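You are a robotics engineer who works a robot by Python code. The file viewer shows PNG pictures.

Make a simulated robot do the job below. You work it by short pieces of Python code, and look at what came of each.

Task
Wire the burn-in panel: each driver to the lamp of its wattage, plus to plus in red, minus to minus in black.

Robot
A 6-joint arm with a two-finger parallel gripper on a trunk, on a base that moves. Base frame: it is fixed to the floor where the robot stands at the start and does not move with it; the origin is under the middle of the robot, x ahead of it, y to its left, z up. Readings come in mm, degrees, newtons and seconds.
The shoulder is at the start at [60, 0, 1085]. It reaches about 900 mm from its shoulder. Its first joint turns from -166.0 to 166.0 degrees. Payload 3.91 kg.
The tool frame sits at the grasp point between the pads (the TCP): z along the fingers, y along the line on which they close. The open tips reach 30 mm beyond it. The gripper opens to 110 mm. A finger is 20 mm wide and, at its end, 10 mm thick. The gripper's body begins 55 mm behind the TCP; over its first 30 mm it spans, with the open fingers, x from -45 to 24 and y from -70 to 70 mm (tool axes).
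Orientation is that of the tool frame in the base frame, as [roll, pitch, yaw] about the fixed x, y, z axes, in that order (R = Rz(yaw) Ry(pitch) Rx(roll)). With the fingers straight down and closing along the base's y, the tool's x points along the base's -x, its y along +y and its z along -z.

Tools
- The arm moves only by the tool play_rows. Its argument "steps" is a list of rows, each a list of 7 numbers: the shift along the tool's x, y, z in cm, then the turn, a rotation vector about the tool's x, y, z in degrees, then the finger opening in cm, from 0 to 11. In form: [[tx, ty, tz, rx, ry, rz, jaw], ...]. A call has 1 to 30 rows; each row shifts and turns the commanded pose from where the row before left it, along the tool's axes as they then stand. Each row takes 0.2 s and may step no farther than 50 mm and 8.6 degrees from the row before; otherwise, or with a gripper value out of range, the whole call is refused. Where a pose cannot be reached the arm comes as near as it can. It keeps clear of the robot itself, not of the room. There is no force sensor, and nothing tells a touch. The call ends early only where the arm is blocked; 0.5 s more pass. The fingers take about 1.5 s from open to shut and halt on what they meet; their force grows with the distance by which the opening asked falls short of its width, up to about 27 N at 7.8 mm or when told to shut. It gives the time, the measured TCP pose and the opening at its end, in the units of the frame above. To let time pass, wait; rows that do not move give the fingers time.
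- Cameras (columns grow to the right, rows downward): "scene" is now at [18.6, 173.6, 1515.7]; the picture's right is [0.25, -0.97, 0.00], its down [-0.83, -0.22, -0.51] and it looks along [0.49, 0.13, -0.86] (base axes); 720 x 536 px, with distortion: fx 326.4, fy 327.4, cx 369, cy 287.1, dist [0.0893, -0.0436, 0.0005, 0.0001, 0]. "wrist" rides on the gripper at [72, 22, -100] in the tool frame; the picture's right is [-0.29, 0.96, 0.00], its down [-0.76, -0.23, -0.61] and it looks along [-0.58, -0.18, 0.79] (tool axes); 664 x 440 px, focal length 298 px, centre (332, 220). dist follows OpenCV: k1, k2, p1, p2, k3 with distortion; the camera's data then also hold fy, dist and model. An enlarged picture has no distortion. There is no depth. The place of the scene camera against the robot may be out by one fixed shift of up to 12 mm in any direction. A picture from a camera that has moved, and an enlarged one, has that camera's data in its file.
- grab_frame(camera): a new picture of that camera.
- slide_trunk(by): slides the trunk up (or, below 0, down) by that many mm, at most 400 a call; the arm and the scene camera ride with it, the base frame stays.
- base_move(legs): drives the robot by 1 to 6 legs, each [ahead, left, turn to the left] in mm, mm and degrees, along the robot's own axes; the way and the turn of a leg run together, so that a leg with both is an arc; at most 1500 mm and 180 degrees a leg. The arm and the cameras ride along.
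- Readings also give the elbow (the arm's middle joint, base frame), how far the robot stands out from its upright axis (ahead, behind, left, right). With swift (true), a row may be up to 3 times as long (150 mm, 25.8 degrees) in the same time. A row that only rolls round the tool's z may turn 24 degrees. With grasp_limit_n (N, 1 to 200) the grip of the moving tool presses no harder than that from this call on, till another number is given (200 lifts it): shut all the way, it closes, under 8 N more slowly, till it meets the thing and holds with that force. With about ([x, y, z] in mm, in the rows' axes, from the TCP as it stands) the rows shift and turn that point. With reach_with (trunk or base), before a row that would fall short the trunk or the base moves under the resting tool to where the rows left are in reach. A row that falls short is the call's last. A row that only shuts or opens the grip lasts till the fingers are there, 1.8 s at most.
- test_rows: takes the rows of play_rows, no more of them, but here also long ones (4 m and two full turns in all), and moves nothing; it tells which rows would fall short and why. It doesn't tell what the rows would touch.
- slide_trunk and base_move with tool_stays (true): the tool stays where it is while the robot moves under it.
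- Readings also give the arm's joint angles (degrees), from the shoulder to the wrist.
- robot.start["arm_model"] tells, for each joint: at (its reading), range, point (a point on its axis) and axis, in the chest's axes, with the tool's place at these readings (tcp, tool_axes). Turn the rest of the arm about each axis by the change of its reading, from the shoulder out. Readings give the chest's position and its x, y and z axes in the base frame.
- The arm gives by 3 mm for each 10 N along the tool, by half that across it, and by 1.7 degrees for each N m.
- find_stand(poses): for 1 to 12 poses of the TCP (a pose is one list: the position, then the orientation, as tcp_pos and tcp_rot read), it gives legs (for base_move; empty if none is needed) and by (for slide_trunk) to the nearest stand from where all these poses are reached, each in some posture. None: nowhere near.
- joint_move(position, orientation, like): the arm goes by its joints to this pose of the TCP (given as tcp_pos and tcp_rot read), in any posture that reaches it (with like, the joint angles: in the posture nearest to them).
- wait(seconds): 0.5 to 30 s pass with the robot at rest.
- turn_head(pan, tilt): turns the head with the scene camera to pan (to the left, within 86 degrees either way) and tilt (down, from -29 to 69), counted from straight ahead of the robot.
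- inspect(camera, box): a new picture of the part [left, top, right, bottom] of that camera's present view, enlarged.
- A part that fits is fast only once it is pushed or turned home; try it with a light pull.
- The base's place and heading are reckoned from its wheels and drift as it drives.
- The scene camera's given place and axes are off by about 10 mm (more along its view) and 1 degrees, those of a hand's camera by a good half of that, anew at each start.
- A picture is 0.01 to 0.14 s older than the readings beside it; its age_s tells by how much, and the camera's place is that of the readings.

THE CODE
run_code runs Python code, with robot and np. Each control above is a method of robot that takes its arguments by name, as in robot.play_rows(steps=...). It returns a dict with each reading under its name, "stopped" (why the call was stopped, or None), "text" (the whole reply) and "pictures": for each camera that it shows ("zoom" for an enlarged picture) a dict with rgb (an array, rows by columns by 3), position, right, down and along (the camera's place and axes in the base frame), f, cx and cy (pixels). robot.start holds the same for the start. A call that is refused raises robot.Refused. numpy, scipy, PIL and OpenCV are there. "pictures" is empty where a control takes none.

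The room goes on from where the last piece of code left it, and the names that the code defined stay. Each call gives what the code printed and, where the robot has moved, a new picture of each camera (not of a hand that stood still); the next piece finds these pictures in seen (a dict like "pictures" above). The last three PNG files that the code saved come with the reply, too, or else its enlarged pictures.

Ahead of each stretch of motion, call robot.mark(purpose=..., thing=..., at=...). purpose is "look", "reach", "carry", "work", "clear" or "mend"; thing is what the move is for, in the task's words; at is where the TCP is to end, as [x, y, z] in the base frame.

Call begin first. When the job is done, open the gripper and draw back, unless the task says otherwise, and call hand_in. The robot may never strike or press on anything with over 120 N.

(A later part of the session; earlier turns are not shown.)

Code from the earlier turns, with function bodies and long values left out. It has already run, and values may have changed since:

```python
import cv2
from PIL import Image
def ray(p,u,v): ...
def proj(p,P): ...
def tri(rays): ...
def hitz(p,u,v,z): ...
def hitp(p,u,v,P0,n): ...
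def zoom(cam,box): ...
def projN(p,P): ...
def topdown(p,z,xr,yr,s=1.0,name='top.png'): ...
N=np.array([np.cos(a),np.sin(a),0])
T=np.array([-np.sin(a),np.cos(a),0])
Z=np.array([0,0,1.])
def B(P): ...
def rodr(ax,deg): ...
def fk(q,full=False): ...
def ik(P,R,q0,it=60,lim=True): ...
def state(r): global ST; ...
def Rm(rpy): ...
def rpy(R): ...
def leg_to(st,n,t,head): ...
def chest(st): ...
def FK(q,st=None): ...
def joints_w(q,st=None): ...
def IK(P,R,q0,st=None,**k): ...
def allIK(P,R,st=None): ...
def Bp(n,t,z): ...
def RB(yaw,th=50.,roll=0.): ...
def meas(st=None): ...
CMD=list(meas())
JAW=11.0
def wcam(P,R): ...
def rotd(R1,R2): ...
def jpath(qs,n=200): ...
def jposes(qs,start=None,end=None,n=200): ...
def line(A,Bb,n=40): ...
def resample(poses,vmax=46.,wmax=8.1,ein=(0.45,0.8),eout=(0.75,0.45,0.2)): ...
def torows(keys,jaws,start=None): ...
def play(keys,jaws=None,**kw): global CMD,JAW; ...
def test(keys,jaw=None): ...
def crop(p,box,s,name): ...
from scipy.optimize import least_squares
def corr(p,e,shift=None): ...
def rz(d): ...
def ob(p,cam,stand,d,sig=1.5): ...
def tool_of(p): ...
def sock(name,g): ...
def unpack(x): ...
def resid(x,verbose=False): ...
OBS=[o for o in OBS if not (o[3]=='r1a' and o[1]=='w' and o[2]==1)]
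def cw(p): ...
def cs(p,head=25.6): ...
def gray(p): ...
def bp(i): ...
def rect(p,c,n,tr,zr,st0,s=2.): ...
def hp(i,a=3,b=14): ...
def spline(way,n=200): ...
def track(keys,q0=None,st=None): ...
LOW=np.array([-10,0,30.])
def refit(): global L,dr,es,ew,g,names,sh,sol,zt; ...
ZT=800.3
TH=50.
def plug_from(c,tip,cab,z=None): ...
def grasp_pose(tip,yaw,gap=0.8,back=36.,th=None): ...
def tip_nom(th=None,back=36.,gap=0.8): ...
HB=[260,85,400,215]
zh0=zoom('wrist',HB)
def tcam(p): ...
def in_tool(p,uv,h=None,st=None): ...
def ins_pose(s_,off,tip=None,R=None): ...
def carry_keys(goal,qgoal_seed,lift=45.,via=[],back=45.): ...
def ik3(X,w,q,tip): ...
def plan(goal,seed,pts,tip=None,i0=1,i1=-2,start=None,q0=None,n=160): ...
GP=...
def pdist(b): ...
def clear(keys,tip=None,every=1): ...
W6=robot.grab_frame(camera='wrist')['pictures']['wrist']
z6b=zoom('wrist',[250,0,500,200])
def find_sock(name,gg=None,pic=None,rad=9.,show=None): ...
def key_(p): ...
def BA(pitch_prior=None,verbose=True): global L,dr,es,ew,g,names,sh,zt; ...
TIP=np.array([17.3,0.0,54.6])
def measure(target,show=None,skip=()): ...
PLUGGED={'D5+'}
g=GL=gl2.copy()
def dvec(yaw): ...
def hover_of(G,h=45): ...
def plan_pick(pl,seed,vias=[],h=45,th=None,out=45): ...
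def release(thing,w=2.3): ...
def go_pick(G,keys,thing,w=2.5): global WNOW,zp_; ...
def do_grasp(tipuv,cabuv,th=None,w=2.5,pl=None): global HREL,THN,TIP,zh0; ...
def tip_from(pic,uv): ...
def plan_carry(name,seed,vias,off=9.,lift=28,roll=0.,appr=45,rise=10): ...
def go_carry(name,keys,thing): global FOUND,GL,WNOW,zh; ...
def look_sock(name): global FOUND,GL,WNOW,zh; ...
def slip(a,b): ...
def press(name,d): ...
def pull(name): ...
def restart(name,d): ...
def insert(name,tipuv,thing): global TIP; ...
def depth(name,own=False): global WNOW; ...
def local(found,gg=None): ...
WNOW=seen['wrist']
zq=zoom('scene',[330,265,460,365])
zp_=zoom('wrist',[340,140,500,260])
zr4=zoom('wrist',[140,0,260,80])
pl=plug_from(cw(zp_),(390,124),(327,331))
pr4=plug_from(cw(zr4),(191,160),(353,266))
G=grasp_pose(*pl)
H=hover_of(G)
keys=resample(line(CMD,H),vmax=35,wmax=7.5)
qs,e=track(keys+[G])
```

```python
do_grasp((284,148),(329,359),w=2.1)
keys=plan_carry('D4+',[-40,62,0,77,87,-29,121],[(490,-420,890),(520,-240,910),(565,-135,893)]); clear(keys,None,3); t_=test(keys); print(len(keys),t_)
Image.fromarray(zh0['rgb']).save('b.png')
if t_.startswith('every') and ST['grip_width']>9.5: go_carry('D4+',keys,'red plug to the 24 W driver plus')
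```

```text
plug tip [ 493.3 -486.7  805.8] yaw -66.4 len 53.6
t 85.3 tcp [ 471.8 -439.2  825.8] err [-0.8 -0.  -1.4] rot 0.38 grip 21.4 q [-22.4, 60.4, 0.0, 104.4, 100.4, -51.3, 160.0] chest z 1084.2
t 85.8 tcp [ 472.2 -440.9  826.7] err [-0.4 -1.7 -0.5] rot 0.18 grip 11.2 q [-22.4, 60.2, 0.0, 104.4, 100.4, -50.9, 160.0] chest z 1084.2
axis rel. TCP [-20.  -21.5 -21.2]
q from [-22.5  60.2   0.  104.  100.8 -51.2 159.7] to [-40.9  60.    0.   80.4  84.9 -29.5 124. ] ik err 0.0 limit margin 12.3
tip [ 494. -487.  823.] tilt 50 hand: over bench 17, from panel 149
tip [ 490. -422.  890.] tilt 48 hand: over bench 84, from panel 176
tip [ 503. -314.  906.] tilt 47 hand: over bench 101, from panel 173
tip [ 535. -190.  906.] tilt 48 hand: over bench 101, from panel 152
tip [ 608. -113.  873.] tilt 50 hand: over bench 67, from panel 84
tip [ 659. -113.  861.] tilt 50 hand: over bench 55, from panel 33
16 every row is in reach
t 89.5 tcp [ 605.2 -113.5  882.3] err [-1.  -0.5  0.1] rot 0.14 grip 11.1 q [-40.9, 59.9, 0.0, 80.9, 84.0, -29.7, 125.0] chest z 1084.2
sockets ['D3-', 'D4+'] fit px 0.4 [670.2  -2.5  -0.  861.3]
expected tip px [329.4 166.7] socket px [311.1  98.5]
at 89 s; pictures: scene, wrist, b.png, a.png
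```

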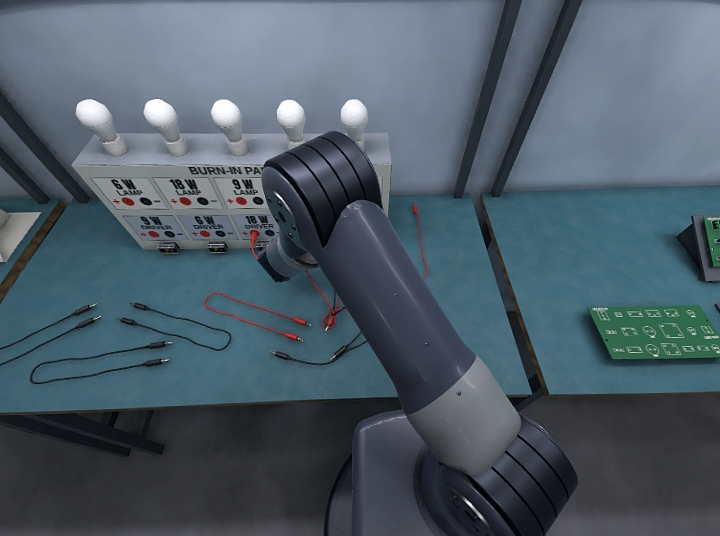

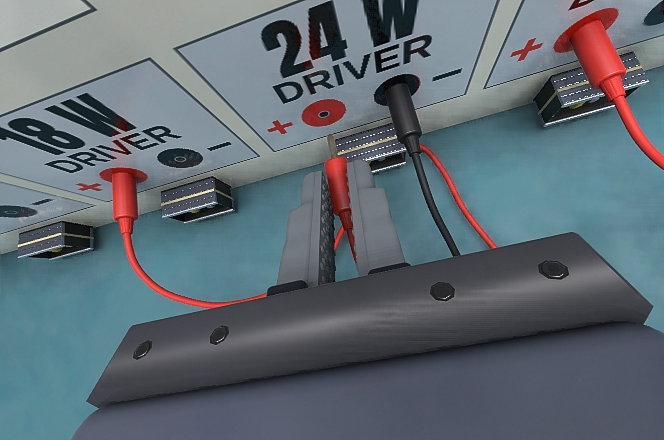

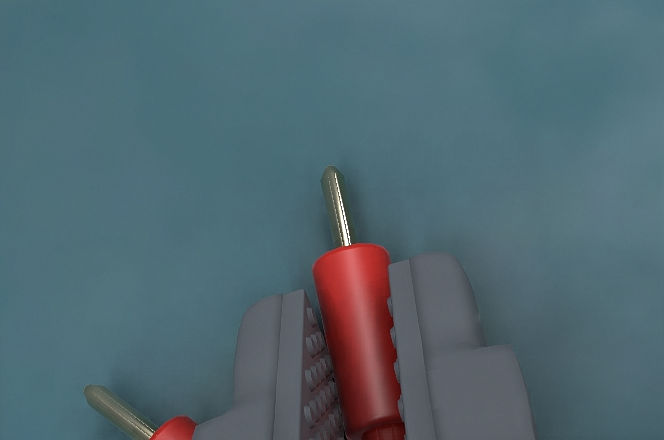

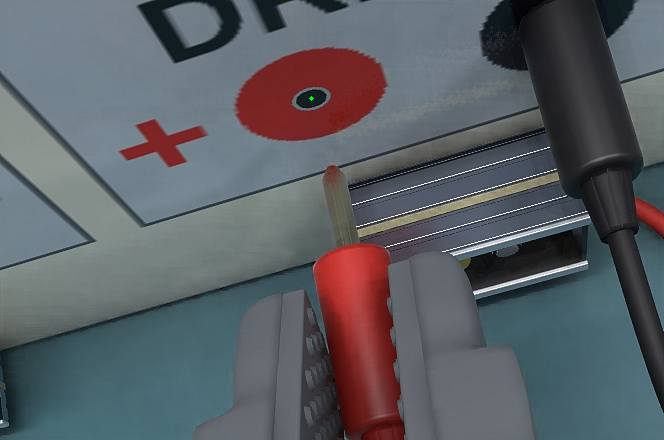

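```python
def rectify(pic,X,gg,half,s=0.1):
    k=np.arange(-half,half+1e-6,s); A_,B_=np.meshgrid(k,k); Xs=X-A_[...,None]*(rz(gg[2])@T)-B_[...,None]*Z
    uv=projN(cw(pic),Xs).astype(np.float32); ok=(uv[...,0]>=0)&(uv[...,0]<pic['rgb'].shape[1])&(uv[...,1]>=0)&(uv[...,1]<pic['rgb'].shape[0])
    return cv2.remap(pic['rgb'],uv[...,0],uv[...,1],cv2.INTER_CUBIC,borderMode=1),ok
f6={nm:(o[0],o[4]) for o in OBS for nm in [o[3]] if o[1]=='w' and nm[0]=='D' and np.allclose(o[0]['position'],W6['position'],atol=0.2)}
g6,e=local(f6,g); print(list(f6),g6,e)
def lab(name,gg): return (sock(name[:2]+'+',gg)+sock(name[:2]+'-',gg))/2
OFF={};TM={}
for k,uv in dict(p=(111,167),m=(466,44),a=(101,233),b=(508,100)).items():
    X=hitp(cw(z6b),*uv,sock('D5+',g6),rz(g6[2])@N); d=B(X-lab('D5',g6)); OFF[k]=d[1:]; 
    TM[k]=rectify(z6b,X,g6,9 if k in 'pm' else 5,0.15)[0]; print(k,d)
Image.fromarray(np.hstack([cv2.resize(TM[k],(200,200)) for k in TM])).save('a.png')
sock0=sock
def sock(name,g):
    if name[2] in '+-': return sock0(name,g)
    o=OFF[name[2]]; return (sock0(name[:2]+'+',g)+sock0(name[:2]+'-',g))/2+o[0]*(rz(g[2])@T)+o[1]*Z
find0=find_sock
def find_sock(name,gg=None,pic=None,rad=9.,show=None):
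    if name[2] in '+-': return find0(name,gg,pic,rad,show)
    X=sock(name,gg); u=proj(cw(WNOW),X)
    if not(25<u[0]<640 and 15<u[1]<425): return None
    l=int(np.clip(u[0]-55,0,664-110)); t=int(np.clip(u[1]-37,0,440-74)); pic=zoom('wrist',[l,t,l+110,t+74])
    h=9 if name[2] in 'pm' else 5; rad=round(rad/0.15)*0.15
    im,ok=rectify(pic,X,gg,h+rad,0.15)
    m=cv2.matchTemplate(im[...,1].astype(np.float32),TM[name[2]][...,1].astype(np.float32),cv2.TM_CCOEFF_NORMED); _,v,_,(j,i)=cv2.minMaxLoc(m)
    if v<0.82: return None
    dt,dz=-(j*0.15-rad),-(i*0.15-rad)
    return pic,proj(cw(pic),X+dt*(rz(gg[2])@T)+dz*Z),v,(dt,dz)
def local(found,gg=None,vb=False):
    gg=g if gg is None else gg; cams={k:cw(f[0]) for k,f in found.items()}
    def mk(x): return gg+np.r_[x[0],x[1],x[3],0,0,x[2],x[2]]
    def res(x): return np.r_[np.concatenate([(proj(cams[k],sock(k,mk(x)))-f[1])/(1.2 if k[2] in '+-' else 2.5) for k,f in found.items()]),x[3]/0.12,x[:3]/10]
    s=least_squares(res,np.zeros(4),loss='soft_l1')
    if vb: print({k:np.round(v,1).tolist() for k,v in zip(found,s.fun[:-4].reshape(-1,2))})
    return mk(s.x),np.abs(s.fun[:-4]).max()*1.2
def measure(target,show=None,skip=(),rad=9.):
    found={}
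    for col in range(1,6):
        for sg in '+-pmab':
            nm=target[0]+str(col)+sg
            if nm in skip or nm in PLUGGED or np.linalg.norm(sock(nm,GL)-sock(target,GL))>(235 if sg in '+-' else 150): continue
            f=find_sock(nm,GL,show=show,rad=rad)
            if f and f[2]>0.55: found[nm]=f
    gl,e=local(found,GL,True); print('fit px %.1f'%e,gl[[0,1,2,5]]); return gl,found
GL,FOUND=measure('D4+')
```

```text
['D5-', 'D5+', 'D4-', 'D4+', 'D3-'] [669.7  -0.9  -0.1 130.6  40.2 861.6 972.6] 1.6270527003503048
p [ 0.  45.9  0.4]
m [ -0.  -46.5   0.5]
a [  0.1  59.4 -23.5]
b [ -0.1 -60.7 -23.8]
{'D3-': [0.8, -0.2], 'D3m': [-1.1, 0.4], 'D3b': [-0.5, 0.4], 'D4+': [-0.3, -0.1], 'D4p': [0.2, 0.1], 'D4m': [0.7, -0.3], 'D4a': [-0.3, 0.1], 'D4b': [-0.2, 0.2], 'D5p': [-0.3, 0.1], 'D5a': [0.5, -0.3]}
fit px 1.3 [670.5  -2.4  -0.1 860.9]
at 89 s; pictures: a.png
```

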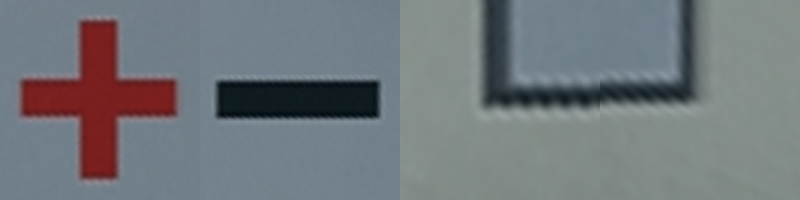

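```python
insert('D4+',(332,165),'red plug into the 24 W driver plus')
zq=zoom('scene',[260,260,420,380]); Image.fromarray(zq['rgb']).save('c.png')
```

```text
TIP [17.8  0.5 53.8] err [-12.2  -0.9  -0.7]
t 90.2 tcp [ 615.5 -112.6  881.9] err [ 0.2 -0.5 -1. ] rot 0.22 grip 11.1 q [-40.3, 60.5, 0.0, 79.0, 85.7, -29.2, 122.6] chest z 1084.2
near [-2.5  0.  -0. ] 10
t 91.3 tcp [ 622.3 -112.4  883. ] err [-0.1 -0.2  0.1] rot 0.43 grip 11.1 q [-39.8, 61.0, 0.0, 77.7, 86.8, -29.0, 121.0] chest z 1084.3
started [ 4.5 -0.2  0.7] 9 slip (0, 0, 1.0)
t 92.5 tcp [ 634.1 -114.3  883. ] err [-7.3 -2.1  0.1] rot 0.42 grip 11.1 q [-38.9, 62.1, 0.0, 75.0, 90.0, -28.2, 116.6] chest z 1084.6
pressed [17.2 -0.3  0.4] 9 slip (0, 0, 0.99)
t 93.2 tcp [ 633.9 -114.4  882.6] err [ 2.  -2.3 -0.3] rot 0.67 grip 11.1 q [-39.0, 61.9, 0.0, 75.8, 87.5, -28.4, 119.4] chest z 1084.7
pulled [17.1 -0.3  0.5] 9 slip (0, 0, 0.99)
HOLDS
at 93 s; pictures: scene, wrist, a.png, b.png, c.png
```

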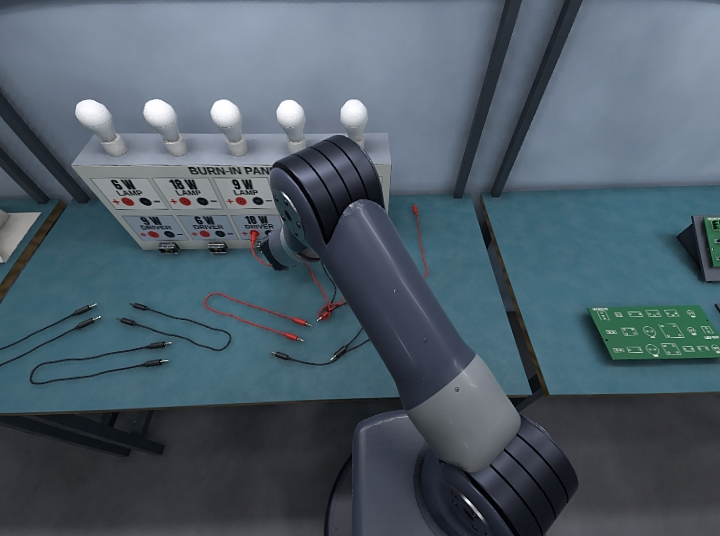

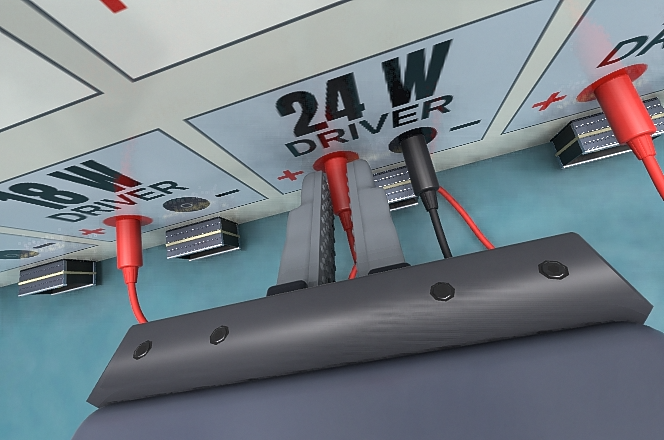

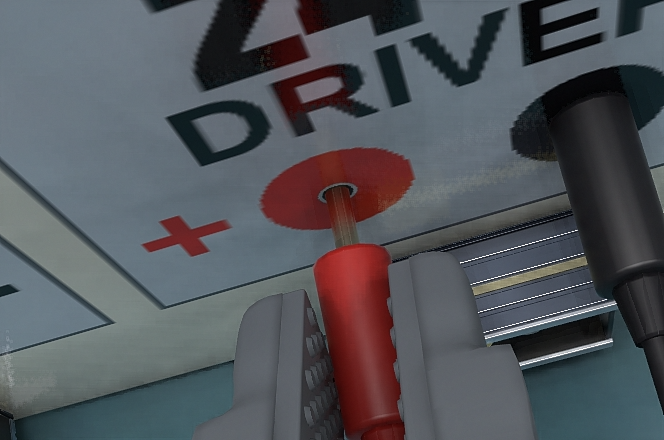

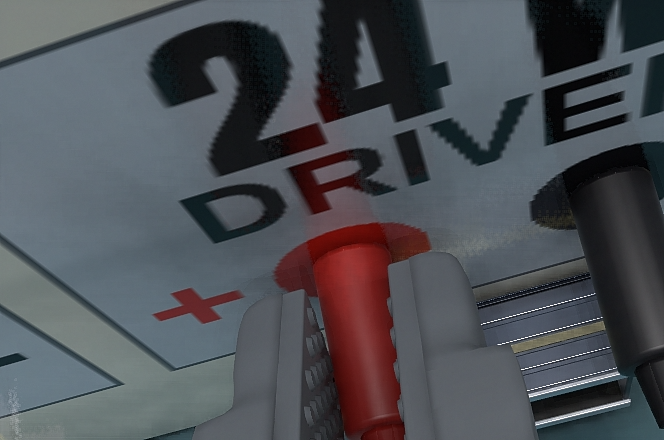

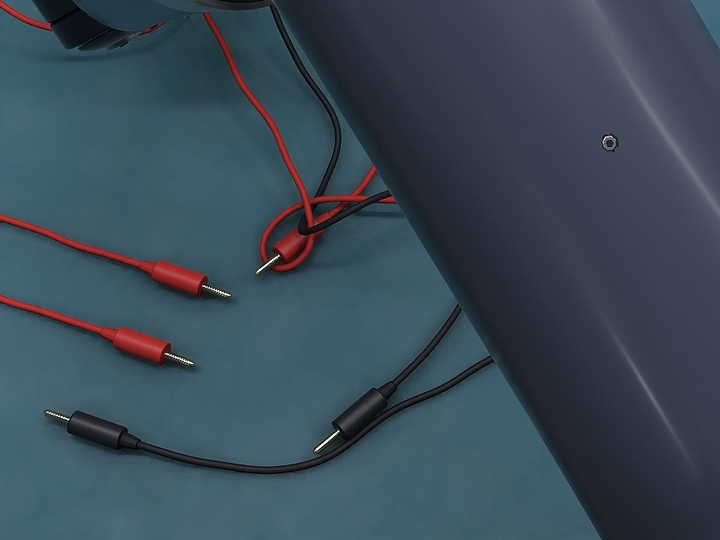

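```python
for dy in (-8,0,8):
    G=grasp_pose(pr4[0],pr4[1]+dy); print(dy,allIK(*G),'hover',allIK(*hover_of(G)))
```

```text
-8 [array([  -1. ,   73.6,    0. ,   60.7, -149.8,    5. ,  -27.9]), array([ -1. ,  73.6,   0. ,  60.8,  29.8,  -5. , 152.5])] hover [array([  -1. ,   66.4,    0. ,   65.3, -124.2,    3. ,  -53.5]), array([ -1. ,  66.4,   0. ,  65.3,  55.1,  -3.1, 127.1])]
0 [array([   2. ,   73.7,    0. ,   60.4,  -56.7,   -7.1, -128.4]), array([  2. ,  73.7,   0. ,  60.4, 123.3,   7.1,  51.6])] hover [array([   2.1,   66.6,    0. ,   65. ,  -77.3,   -6.2, -107.7]), array([  2.1,  66.6,   0. ,  65. , 102.4,   6.2,  72.5])]
8 [array([   4.9,   74.4,    0. ,   58.6,  -83.9,  -14.3, -108.5]), array([ 4.9, 74.4,  0. , 58.6, 96.1, 14.2, 71.6])] hover [array([  5.1,  67.3,   0. ,  63.1, -94. , -14.4, -98.2]), array([ 5.1, 67.3,  0. , 63.1, 86. , 14.4, 81.8])]
at 93 s; pictures: none, as the robot has not moved
```

```python
pl=(pr4[0],pr4[1]+3)
G,keys=plan_pick(pl,[3,67,0,64,95,9,78],[(560,-260,925),(590,-420,925),(700,-448,900)]); clear(keys,LOW,2); t_=test(keys+[G]); print(len(keys),t_)
if t_.startswith('every'):
    release('red plug in the 24 W driver plus')
    go_pick(G,keys,'first red lead, second plug')
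    zq=zoom('scene',[260,230,460,380])
```

```text
q from [-39.1  61.7   0.   75.9  88.3 -28.1 118.5] to [ 3.3 66.8  0.  64.4 94.5  9.2 77.7] ik err 0.0 limit margin 44.8
tip [ 634. -112.  868.] tilt 50 hand: over bench 68, from panel 22
tip [ 586. -144.  906.] tilt 47 hand: over bench 105, from panel 68
tip [ 563. -224.  923.] tilt 43 hand: over bench 121, from panel 90
tip [ 563. -308.  925.] tilt 40 hand: over bench 124, from panel 91
tip [ 577. -390.  925.] tilt 39 hand: over bench 124, from panel 77
tip [ 636. -439.  916.] tilt 41 hand: over bench 116, from panel 63
tip [ 718. -448.  896.] tilt 45 hand: over bench 96, from panel 36
tip [ 790. -446.  877.] tilt 50 hand: over bench 77, from panel 39
tip [ 798. -446.  852.] tilt 50 hand: over bench 52, from panel 38
17 every row is in reach
t 93.8 tcp [ 632.5 -113.2  882.1] err [-0.9 -1.1 -0.8] rot 0.12 grip 22.8 q [-39.0, 61.9, 0.0, 75.7, 88.5, -28.2, 118.4] chest z 1084.1
t 98.2 tcp [ 780.7 -446.8  877.7] err [-0.9  1.  -1.2] rot 0.16 grip 24.7 q [3.1, 66.7, 0.0, 64.8, 95.8, 9.0, 76.6] chest z 1083.9
at 98 s; pictures: scene, wrist, 333_zoom.png, 334_zoom.png
```

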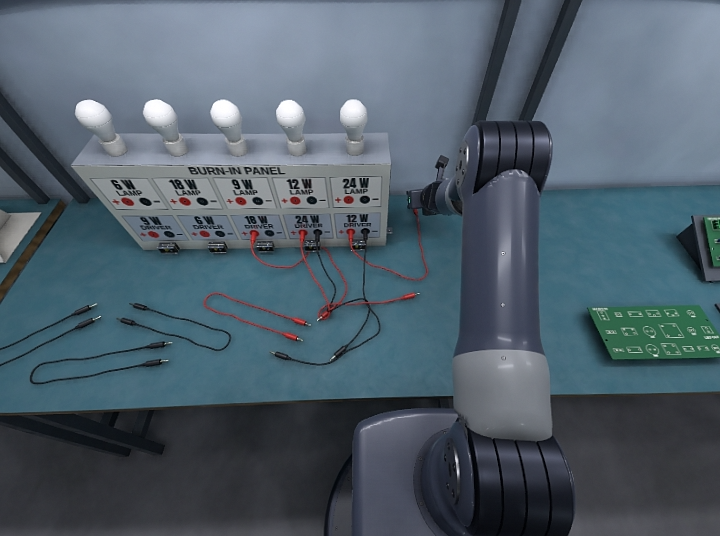

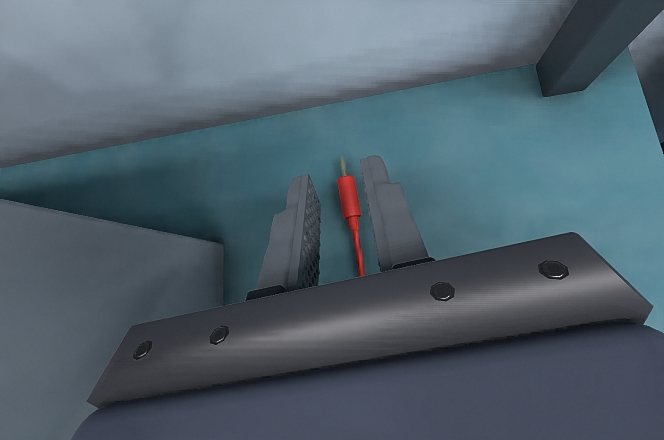

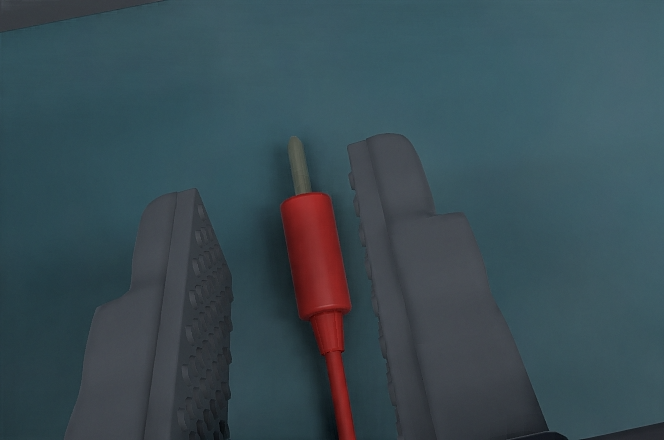

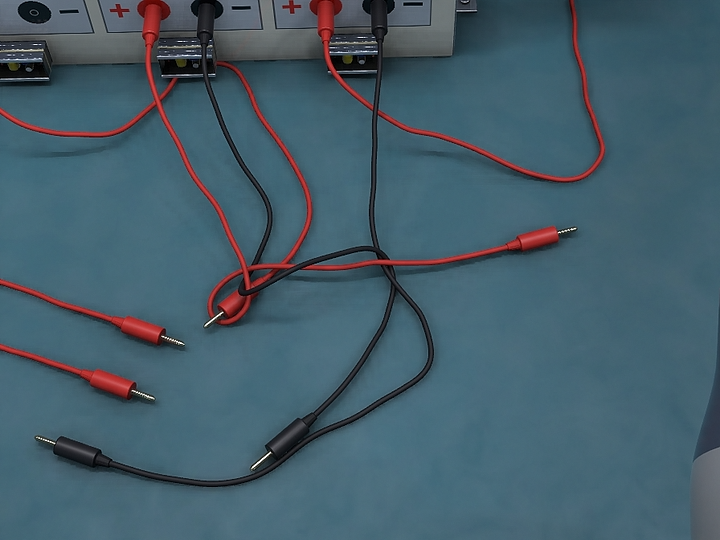

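```python
zT=zq
tp,yw=plug_from(cw(zp_),(293,137),(333,351)); ctr=tp-36*dvec(yw); pl=(ctr+36*dvec(yw+1),yw+1)
do_grasp(None,None,pl=pl)
keys=plan_carry('L4+',[-40,49,0,78,108,-30,97],[(700,-450,880),(590,-400,925),(565,-230,965)],rise=5); clear(keys,None,2); t_=test(keys); print(len(keys),t_)
Image.fromarray(zh0['rgb']).save('b.png')
if t_.startswith('every') and ST['grip_width']>9.5: go_carry('L4+',keys,'red plug to the 12 W lamp plus')
```

```text
plug tip [ 840.9 -437.6  805.8] yaw 5.4 len 53.9
t 99.7 tcp [ 789.2 -443.   827.2] err [-0.  -0.3 -0. ] rot 0.17 grip 24.7 q [2.3, 73.6, 0.0, 60.4, 115.0, 8.3, 58.6] chest z 1083.9
t 100.2 tcp [ 788.8 -443.3  826.3] err [-0.4 -0.6 -0.9] rot 0.21 grip 10.6 q [2.3, 73.7, 0.0, 60.6, 117.9, 8.5, 55.6] chest z 1084.0
axis rel. TCP [-19.6 -20.9 -21.2]
q from [  2.3  73.7   0.   60.5 117.1   8.4  56.4] to [-40.8  46.9   0.   81.  106.5 -30.8  99.1] ik err 0.0 limit margin 41.3
tip [ 841. -437.  823.] tilt 50 hand: over bench 17, from panel 32
tip [ 795. -443.  860.] tilt 46 hand: over bench 55, from panel 31
tip [ 720. -449.  874.] tilt 41 hand: over bench 73, from panel 34
tip [ 650. -440.  898.] tilt 37 hand: over bench 99, from panel 74
tip [ 591. -403.  924.] tilt 37 hand: over bench 124, from panel 99
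tip [ 573. -332.  946.] tilt 39 hand: over bench 145, from panel 115
tip [ 566. -255.  961.] tilt 41 hand: over bench 158, from panel 124
tip [ 573. -179.  971.] tilt 45 hand: over bench 166, from panel 116
tip [ 610. -115.  977.] tilt 49 hand: over bench 170, from panel 82
tip [ 654. -113.  973.] tilt 50 hand: over bench 166, from panel 38
tip [ 661. -113.  972.] tilt 50 hand: over bench 165, from panel 31
20 every row is in reach
t 105.3 tcp [ 607.  -114.   992.1] err [-1.8 -1.1 -0.4] rot 0.32 grip 10.6 q [-40.8, 47.0, 0.0, 81.0, 106.3, -30.9, 99.2] chest z 1084.0
{'L3+': [-0.5, 0.1], 'L3-': [0.4, -0.0], 'L3m': [-1.5, 0.3], 'L3b': [-0.8, 0.4], 'L4+': [0.4, -0.3], 'L4-': [0.1, -0.0], 'L4p': [-0.1, -0.1], 'L4m': [1.3, -0.4], 'L4a': [0.2, -0.2], 'L4b': [0.3, -0.0], 'L5+': [-2.9, 0.6], 'L5p': [1.1, -0.3], 'L5a': [1.2, -0.3]}
fit px 3.4 [670.   -2.4  -0.1 860.4]
expected tip px [329.  165.8] socket px [314.6 114.2]
at 106 s; pictures: scene, wrist, b.png, a.png
```

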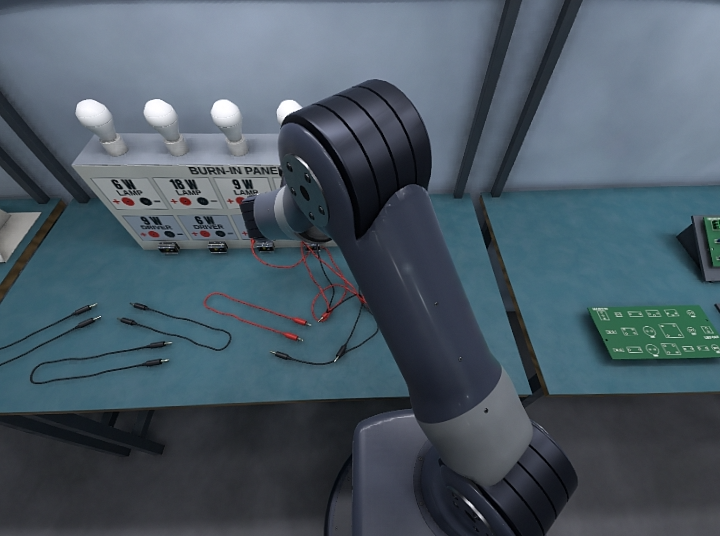

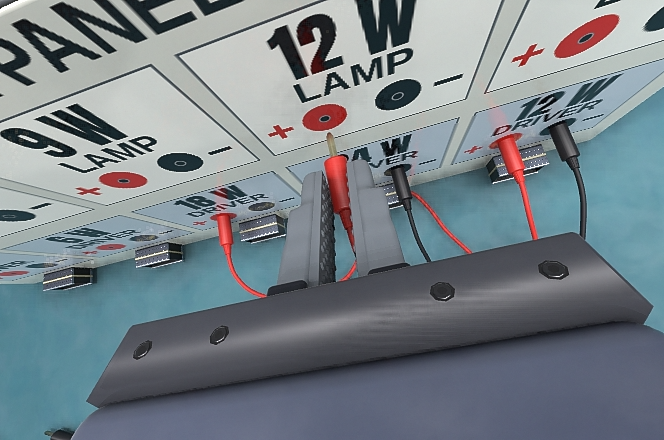

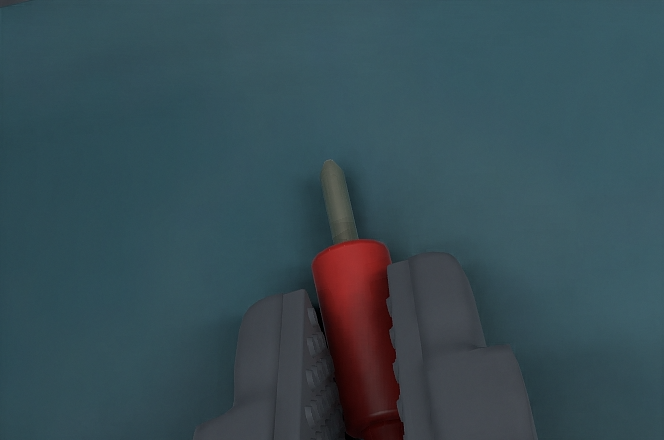

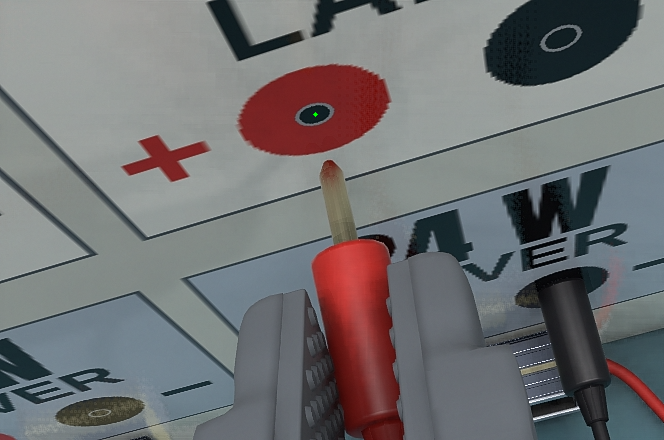

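```python
insert('L4+',(329,160),'red plug into the 12 W lamp plus')
zq=zoom('scene',[250,240,430,380]); Image.fromarray(zq['rgb']).save('c.png')
```

```text
TIP [18.6  0.2 54.2] err [-8.5 -0.6 -0.3]
t 106.2 tcp [ 614.6 -112.7  992. ] err [ 0.3 -0.4 -0.9] rot 0.32 grip 10.6 q [-40.4, 47.6, 0.0, 79.8, 107.3, -30.8, 97.8] chest z 1084.0
near [-2.3  0.4 -0.3] 13
t 107.2 tcp [ 621.3 -113.   993.1] err [ 0.2 -0.3 -0. ] rot 0.18 grip 10.6 q [-39.8, 48.0, 0.0, 78.8, 108.0, -30.4, 96.7] chest z 1084.1
started [ 4.3 -0.2  0.7] 12 slip (0, 0, 1.0)
t 109.0 tcp [ 632.7 -112.7  993.3] err [-7.4 -0.   0.2] rot 0.46 grip 10.6 q [-38.8, 49.4, 0.0, 75.8, 111.4, -30.3, 92.5] chest z 1084.0
pressed [17.3 -0.1  0.7] 12 slip (0, 0, 0.99)
t 109.8 tcp [ 633.1 -112.8  991.8] err [ 2.6 -0.1 -1.3] rot 0.46 grip 10.6 q [-39.0, 49.1, 0.0, 76.8, 108.7, -30.1, 95.4] chest z 1083.6
pulled [17.3 -0.2  0.6] 12 slip (0, 0, 0.99)
HOLDS
at 110 s; pictures: scene, wrist, a.png, b.png, c.png
```

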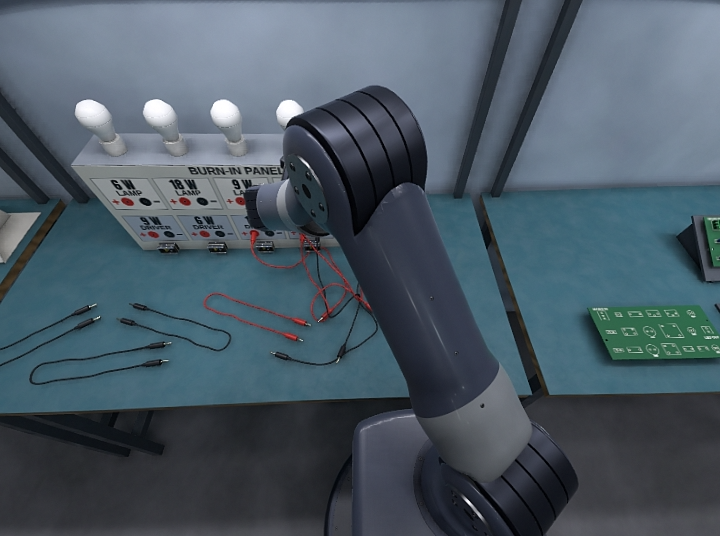

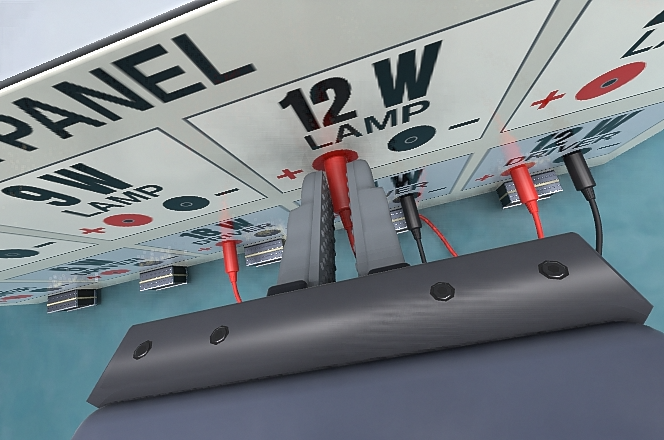

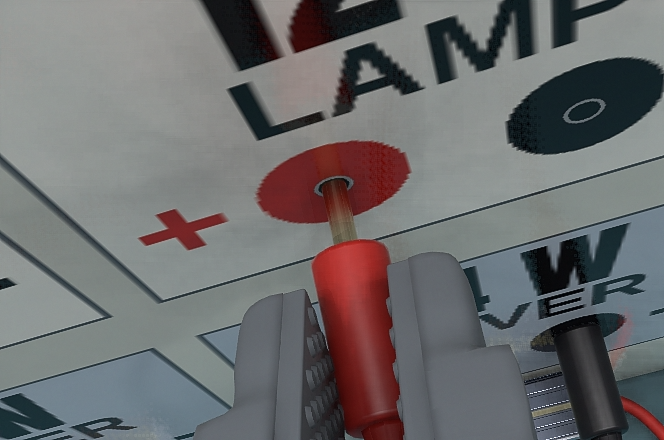

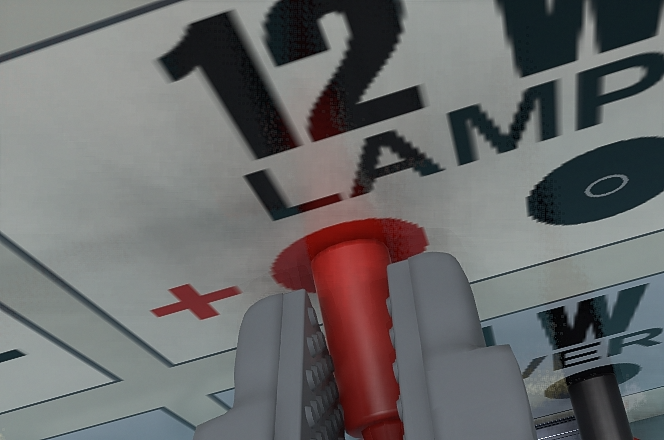

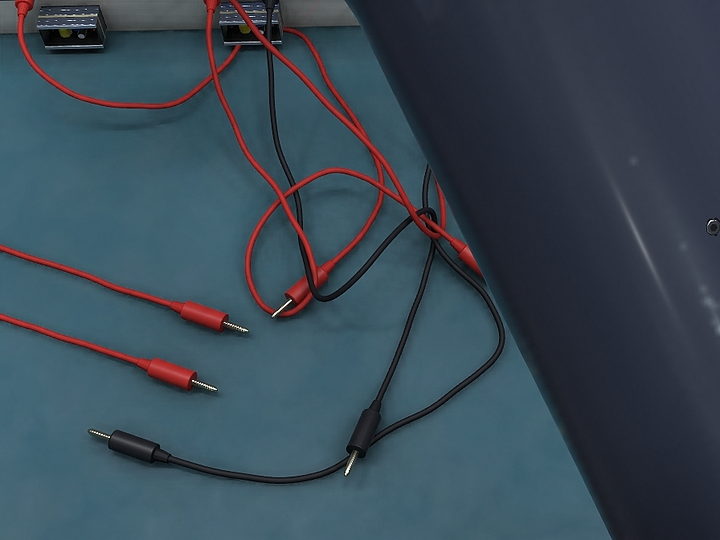

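```python
c=cs(zq)
a_=hitz(c,450,239,806); b_=hitz(c,478,268,806); d=(b_-a_)/np.linalg.norm(b_-a_); prB=(a_+55*d,np.degrees(np.arctan2(d@T,d@N))); print(B(prB[0]),prB[1])
pk5=plug_from(c,(346,475),(377,402)); pk4=plug_from(c,(89,431),(171,459)); pr2=plug_from(c,(272,317),(333,264))
for nm,pl in [('R3B',prB),('k5b',pk5),('k4',pk4),('r2',pr2)]:
    for th in (50,42):
        G=grasp_pose(*pl,th=th); print(nm,th,'wrist',B(G[0]-205*G[1][:,2]),allIK(*G))
```

```text
[ 433.4 -306.5  806. ] -142.04599945836983
plug tip [ 315.6 -207.9  805.8] yaw 158.9 len 49.3
plug tip [348.1 -52.7 805.8] yaw 69.3 len 54.6
plug tip [ 422.2 -158.3  805.8] yaw 135.2 len 53.4
R3B 50 wrist [ 598.7 -177.6  959.8] [array([-26.4,  75.8,   0. ,  54.7,  -9.8,  98.6,  -9.8])]
R3B 42 wrist [ 579.9 -192.2  982.4] [array([-25.8,  70.4,   0. ,  62.6,  -8.8,  88.2,  -9.7])]
k5b 50 wrist [ 508.5 -282.3  959.8] [array([ -19.3,   64.7,    0. ,   85.2, -149.8,  -74.9, -160.9]), array([-19.3,  64.7,   0. ,  85.2,  30.2,  74.9,  19.1])]
k5b 42 wrist [ 486.3 -273.8  982.4] [array([ -21.3,   60.3,    0. ,   90.2, -151.2,  -66.4, -159.3]), array([-21.3,  60.3,   0. ,  90.3,  28.8,  66.4,  20.7])]
k4 50 wrist [ 274.  -248.6  959.8] [array([-42.5,  59.1,   0. , 120.7, 152. ,  49.9,   0.1])]
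k4 42 wrist [ 282.4 -226.3  982.4] [array([-44.7,  54.4,   0. , 118.7, 150.4,  35.9,   5. ])]
r2 50 wrist [ 570.5 -305.3  959.8] [array([ -14.7,   68.8,    0. ,   73.1, -137.5,  -75. , -147.2]), array([-14.7,  68.8,   0. ,  73.2,  42.5,  75. ,  32.8])]
r2 42 wrist [ 553.6 -288.6  982.4] [array([ -17. ,   64.7,    0. ,   77.2, -140.8,  -67.5, -144.5]), array([-17. ,  64.7,   0. ,  77.2,  39.2,  67.4,  35.5])]
at 110 s; pictures: none, as the robot has not moved
```

```python
def back_of(th): return 23.1+20*np.cos(np.radians(th))-(0 if th>=49 else 0.6)
def grasp_pose(tip,yaw,gap=0.8,back=None,th=None):
    th=th or TH; R=RB(yaw,th); back=back or back_of(th)
    return np.r_[(tip-back*dvec(yaw))[:2],ZT+gap]-R@LOW,R
HB0=list(HB); TIP50=np.array([18.,0,54.3])
def do_grasp(tipuv,cabuv,th=None,w=2.5,pl=None):
    global HREL,zh0,TIP,THN,HB
    THN=th or TH
    pl=pl or plug_from(cw(zp_),tipuv,cabuv); G=grasp_pose(*pl,gap=0.0,th=THN)
    mid=(G[0]+14*Z,G[1])
    play(resample(spline([tuple(CMD),mid,G]),vmax=28),w); play([tuple(CMD)],0.0)
    WN=robot.grab_frame(camera='wrist')['pictures']['wrist']
    hs=[806.7-meas()[0][2],805.8-tool_of(WN)[0][2],806.0-CMD[0][2]]; HREL=np.mean(hs); print('axis rel. TCP',np.round(hs,1))
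    t=np.radians(THN); up=np.array([np.sin(t),0,-np.cos(t)]); d=np.array([np.cos(t),0,np.sin(t)])
    TIP=LOW+back_of(THN)*d+(HREL-LOW@up)*up
    du=(proj(tcam(WN),TIP)-proj(tcam(WN),TIP50)).round() if THN!=50 else (0,0); HB=[HB0[0]+du[0],HB0[1]+du[1],HB0[2]+du[0],HB0[3]+du[1]]
    zh0=zoom('wrist',HB)
def clear(keys,tip=None,every=1):
    qs,e=track(keys)
    pp=np.array([sock(k,GL)-d*N for k in PLUGGED for d in (10,25,45)])
    for i,(p,R) in enumerate(keys):
        if i%every and i<len(keys)-1: continue
        b=np.array([B(x) for x in p+GP@R.T]); tp=B(p+R@(TIP if tip is None else np.array(tip)))
        J=joints_w(qs[i]); arm=np.array([J[5]+(J[3]-J[5])*u for u in np.linspace(0,1,8)]+[J[5]+(p-J[5])*u for u in (0.2,0.4)])
        da=pdist(np.array([B(x) for x in arm])).min(); dp=np.linalg.norm(arm[:,None]-pp[None],axis=2).min()
        print('tip',tp.round(),'tilt %.0f'%np.degrees(np.arccos(-R[2,2])),'hand: over bench %.0f, from panel %.0f | arm axis: panel %.0f plugs %.0f'%(b[:,2].min()-ZT,pdist(b).min(),da,dp),qs[i][4:].round())
pl=(prB[0],prB[1])
G,keys=plan_pick(pl,[-26,68,0,66,-9,85,-10],[(520,-170,1010),(440,-250,960)],h=55,th=38); clear(keys+[G],LOW,3); t_=test(keys); print(len(keys),t_)
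```

```text
q from [-39.1  48.7   0.   77.2 109.5 -30.1  94.5] to [-25.7  61.5   0.   66.   -8.2  89.6 -10.6] ik err 0.0 limit margin 22.6
tip [ 634. -113.  980.] tilt 50 hand: over bench 180, from panel 22 | arm axis: panel 145 plugs 153 [110. -31.  94.]
tip [ 594. -117. 1000.] tilt 51 hand: over bench 196, from panel 56 | arm axis: panel 186 plugs 196 [103. -24.  87.]
tip [ 565. -134. 1006.] tilt 50 hand: over bench 198, from panel 80 | arm axis: panel 209 plugs 224 [ 90. -11.  76.]
tip [ 535. -158. 1009.] tilt 47 hand: over bench 198, from panel 110 | arm axis: panel 226 plugs 255 [77.  3. 65.]
tip [ 507. -181. 1009.] tilt 43 hand: over bench 195, from panel 139 | arm axis: panel 236 plugs 280 [63. 17. 52.]
tip [ 476. -206.  998.] tilt 36 hand: over bench 184, from panel 154 | arm axis: panel 242 plugs 299 [50. 31. 41.]
tip [ 451. -230.  981.] tilt 28 hand: over bench 170, from panel 169 | arm axis: panel 237 plugs 303 [37. 45. 29.]
tip [ 440. -248.  963.] tilt 21 hand: over bench 155, from panel 165 | arm axis: panel 208 plugs 288 [25. 57. 19.]
tip [ 447. -260.  942.] tilt 20 hand: over bench 138, from panel 117 | arm axis: panel 160 plugs 250 [14. 69.  9.]
tip [ 463. -271.  914.] tilt 26 hand: over bench 112, from panel 76 | arm axis: panel 114 plugs 197 [ 3. 81. -1.]
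tip [ 471. -277.  887.] tilt 38 hand: over bench 87, from panel 62 | arm axis: panel 90 plugs 140 [ -8.  92. -11.]
tip [ 464. -283.  800.] tilt 38 hand: over bench 0, from panel 69 | arm axis: panel 97 plugs 103 [ -8.  83. -10.]
33 every row is in reach
at 110 s; pictures: scene, wrist
```

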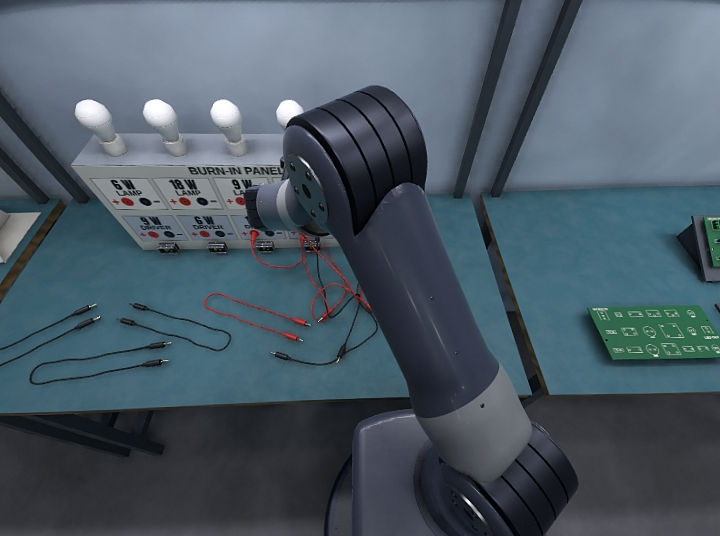

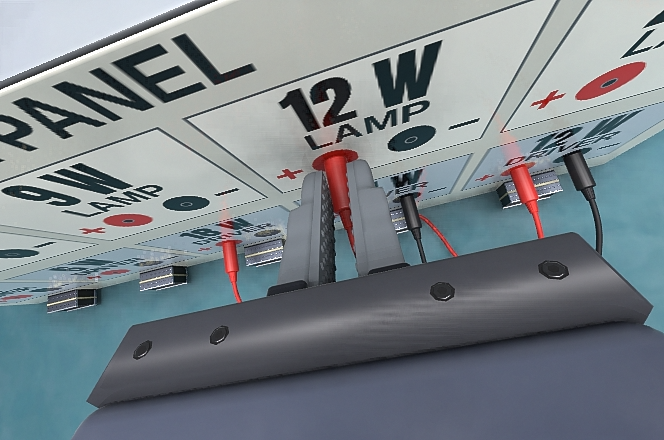

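```python
_resample=resample
def resample(poses,vmax=46.,wmax=8.1,**k):
    while True:
        ks=_resample(poses,vmax,wmax,**k)
        if len(ks)<=30: return ks
        vmax*=1.06; wmax*=1.06
def needs_swift(keys):
    rows=np.array(torows(keys,0.)); return bool(np.linalg.norm(rows[:,:3],axis=1).max()>4.95 or np.linalg.norm(rows[:,3:6],axis=1).max()>8.55)
_play=play
def play(keys,jaws=None,**kw):
    if needs_swift(keys): kw['swift']=True
    return _play(keys,jaws,**kw)
def test(keys,jaw=None):
    if len(keys)>30: keys=keys[:28]+keys[-2:]
    return robot.test_rows(steps=torows(keys,JAW if jaw is None else jaw))['text']
G,keys=plan_pick(pl,[-26,68,0,66,-9,85,-10],[(520,-170,1010),(440,-250,960)],h=55,th=38); t_=test(keys); print(len(keys),t_,needs_swift(keys))
if t_.startswith('every'):
    release('red plug in the 12 W lamp plus')
    PB=[260,120,450,290]
    go_pick(G,keys,'24 W red lead, second plug')
```

```text
q from [-39.1  48.7   0.   77.2 109.5 -30.1  94.5] to [-25.7  61.5   0.   66.   -8.2  89.6 -10.6] ik err 0.0 limit margin 22.6
30 every row is in reach True
t 110.4 tcp [ 632.1 -113.3  991.7] err [ 0.1 -0.6 -1.4] rot 0.35 grip 22.4 q [-39.0, 49.1, 0.0, 76.7, 109.9, -30.1, 94.2] chest z 1084.7
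t 116.9 tcp [ 475.4 -273.3  893.1] err [-1.4 -0.7 -0.1] rot 0.13 grip 24.8 q [-25.7, 61.6, 0.0, 65.9, -8.1, 89.7, -10.5] chest z 1084.8
at 117 s; pictures: scene, wrist, 426_zoom.png
```

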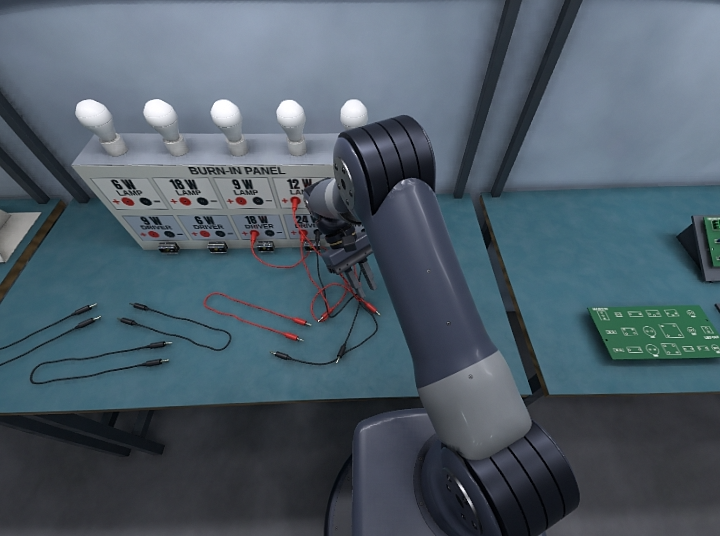

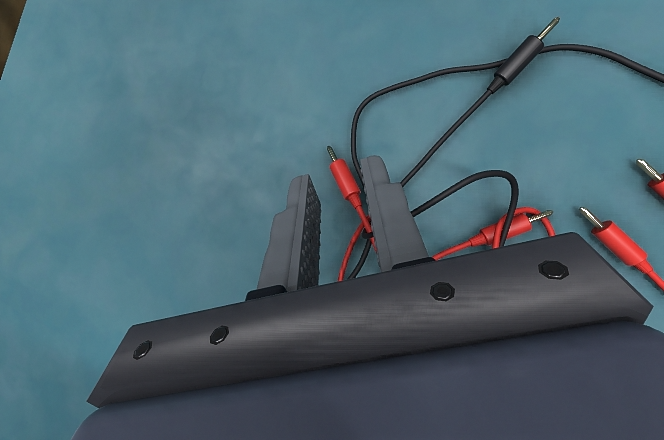

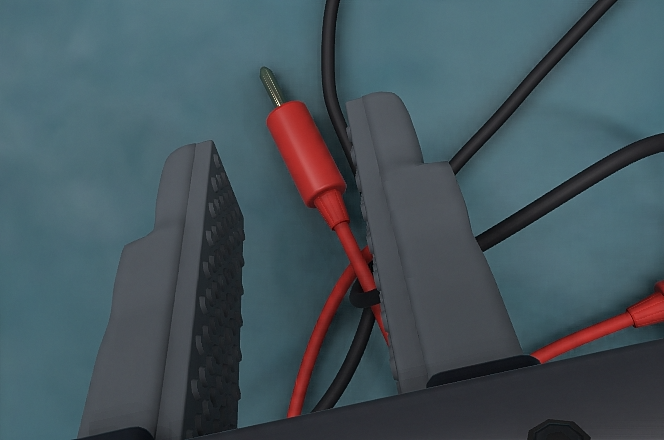

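```python
zq=zoom('scene',[300,270,410,350]); zw_=zoom('wrist',[330,140,600,290])
```

```text
at 117 s; pictures: 428_zoom.png, 429_zoom.png
```

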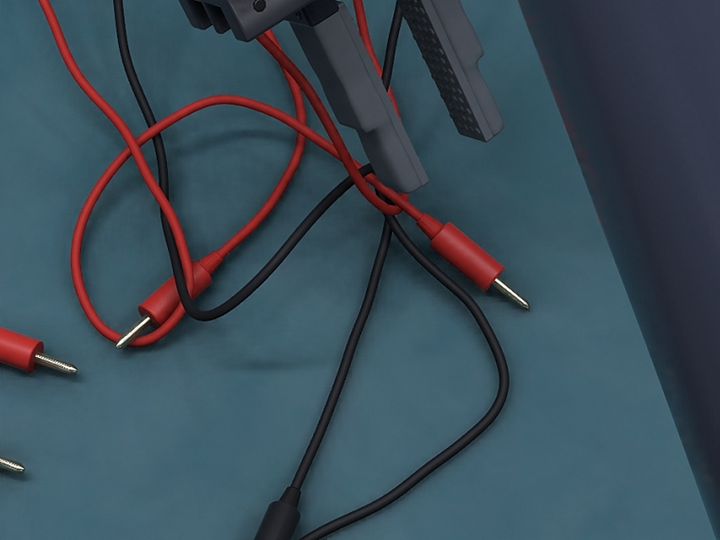

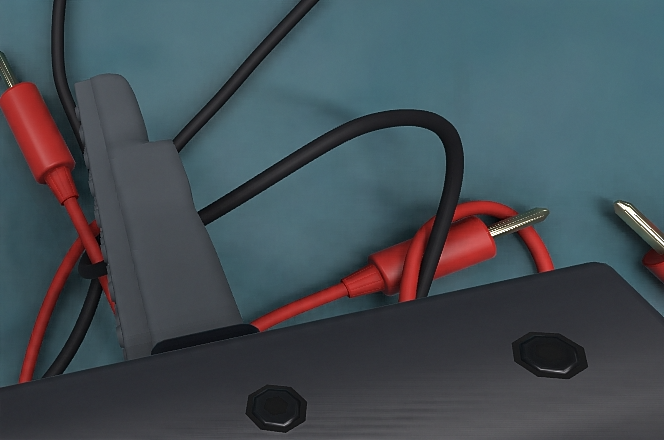

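```python
c1=cs(zq); c2=cw(zp_)
Pt_,e1=tri([ray(c1,529,308),ray(c2,262,67)]); Pj_,e2=tri([ray(c1,421,218),ray(c2,341,226)]); print(B(Pt_),e1,B(Pj_),e2,np.linalg.norm(Pt_-Pj_))
Pr,e3=tri([ray(c1,117,347),ray(cw(zw_),549,213)]); print('r2 tip',B(Pr),e3)
tp,yw=plug_from(c2,(262,67),(341,226)); d=dvec(yw); rt=np.cross(d,Z)
for uv in [(330,60),(335,110),(352,165)]: X=hitz(c2,*uv,801.5)-tp; print('black cable along %.0f right %.1f'%(X@d,X@rt))
for uv in [(470,300),(440,275),(410,245),(392,222)]: X=hitz(c1,*uv,802)-tp; print('scene: black cable along %.0f right %.1f'%(X@d,X@rt))
print('widths',np.linalg.norm(hitz(c2,270,120,805.8)-hitz(c2,305,103,805.8)),np.linalg.norm(hitz(c2,309,199,805.8)-hitz(c2,344,182,805.8)))
```

```text
[ 436.3 -315.   802.1] [0.2324873032784859, 0.23248730327830594] [ 468.8 -274.5  817. ] [0.19058671598024784, 0.19058671598012886] 54.0509263031958
r2 tip [ 421.3 -159.   806.9] [0.3698467656545269, 0.3698467656544914]
plug tip [ 436.8 -314.3  805.8] yaw -129.6 len 50.1
black cable along -9 right 17.8
black cable along -22 right 12.8
black cable along -38 right 10.2
scene: black cable along -22 right 11.2
scene: black cable along -38 right 9.6
scene: black cable along -55 right 6.1
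scene: black cable along -67 right 2.2
widths 10.875875853054318 10.789517431524132
at 117 s; pictures: none, as the robot has not moved
```

```python
def grasp3(tip,junc,th=50.,tipT=None):
    d3=(tip-junc)/np.linalg.norm(tip-junc); up=Z-d3*(Z@d3); up/=np.linalg.norm(up); s_,c_=np.sin(np.radians(th)),np.cos(np.radians(th))
    z=s_*d3-c_*up; x=c_*d3+s_*up; R=np.array([x,np.cross(z,x),z]).T
    return tip-R@(TIP50 if tipT is None else tipT),R
G=grasp3(Pt_+0.6*Z,Pj_+0.6*Z); print('low corner',B(G[0]+G[1]@LOW),IK(*G,ST['joint angles']))
keys=resample(spline([tuple(CMD),(G[0]+16*Z,G[1]),G]),vmax=26); clear(keys,LOW,2)
play(keys,2.2); play([tuple(CMD)],0.0)
HB=list(HB0); THN=50.; zh0=zoom('wrist',HB); zq=zoom('scene',[330,270,410,330])
```

```text
low corner [ 459.3 -286.3  807.2] (array([-28. ,  63.7,   0. ,  73. , -13.8,  75.2, -17. ]), np.float64(0.016036365689133306))
tip [ 465. -282.  854.] tilt 37 hand: over bench 54, from panel 74 | arm axis: panel 103 plugs 126 [ -9.  87. -12.]
tip [ 459. -286.  822.] tilt 34 hand: over bench 22, from panel 97 | arm axis: panel 132 plugs 128 [-14.  77. -17.]
tip [ 459. -286.  807.] tilt 34 hand: over bench 7, from panel 97 | arm axis: panel 132 plugs 123 [-14.  75. -17.]
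t 118.5 tcp [ 464.5 -280.1  836.4] err [-0.1 -0.4 -1.3] rot 0.27 grip 21.6 q [-28.2, 63.6, 0.0, 73.3, -14.0, 75.1, -16.7] chest z 1084.7
t 119.1 tcp [ 464.4 -280.1  836.7] err [-0.2 -0.4 -1. ] rot 0.27 grip 11.2 q [-28.2, 63.6, 0.0, 73.3, -14.0, 75.2, -16.7] chest z 1084.7
at 119 s; pictures: scene, wrist, 432_zoom.png, 433_zoom.png
```

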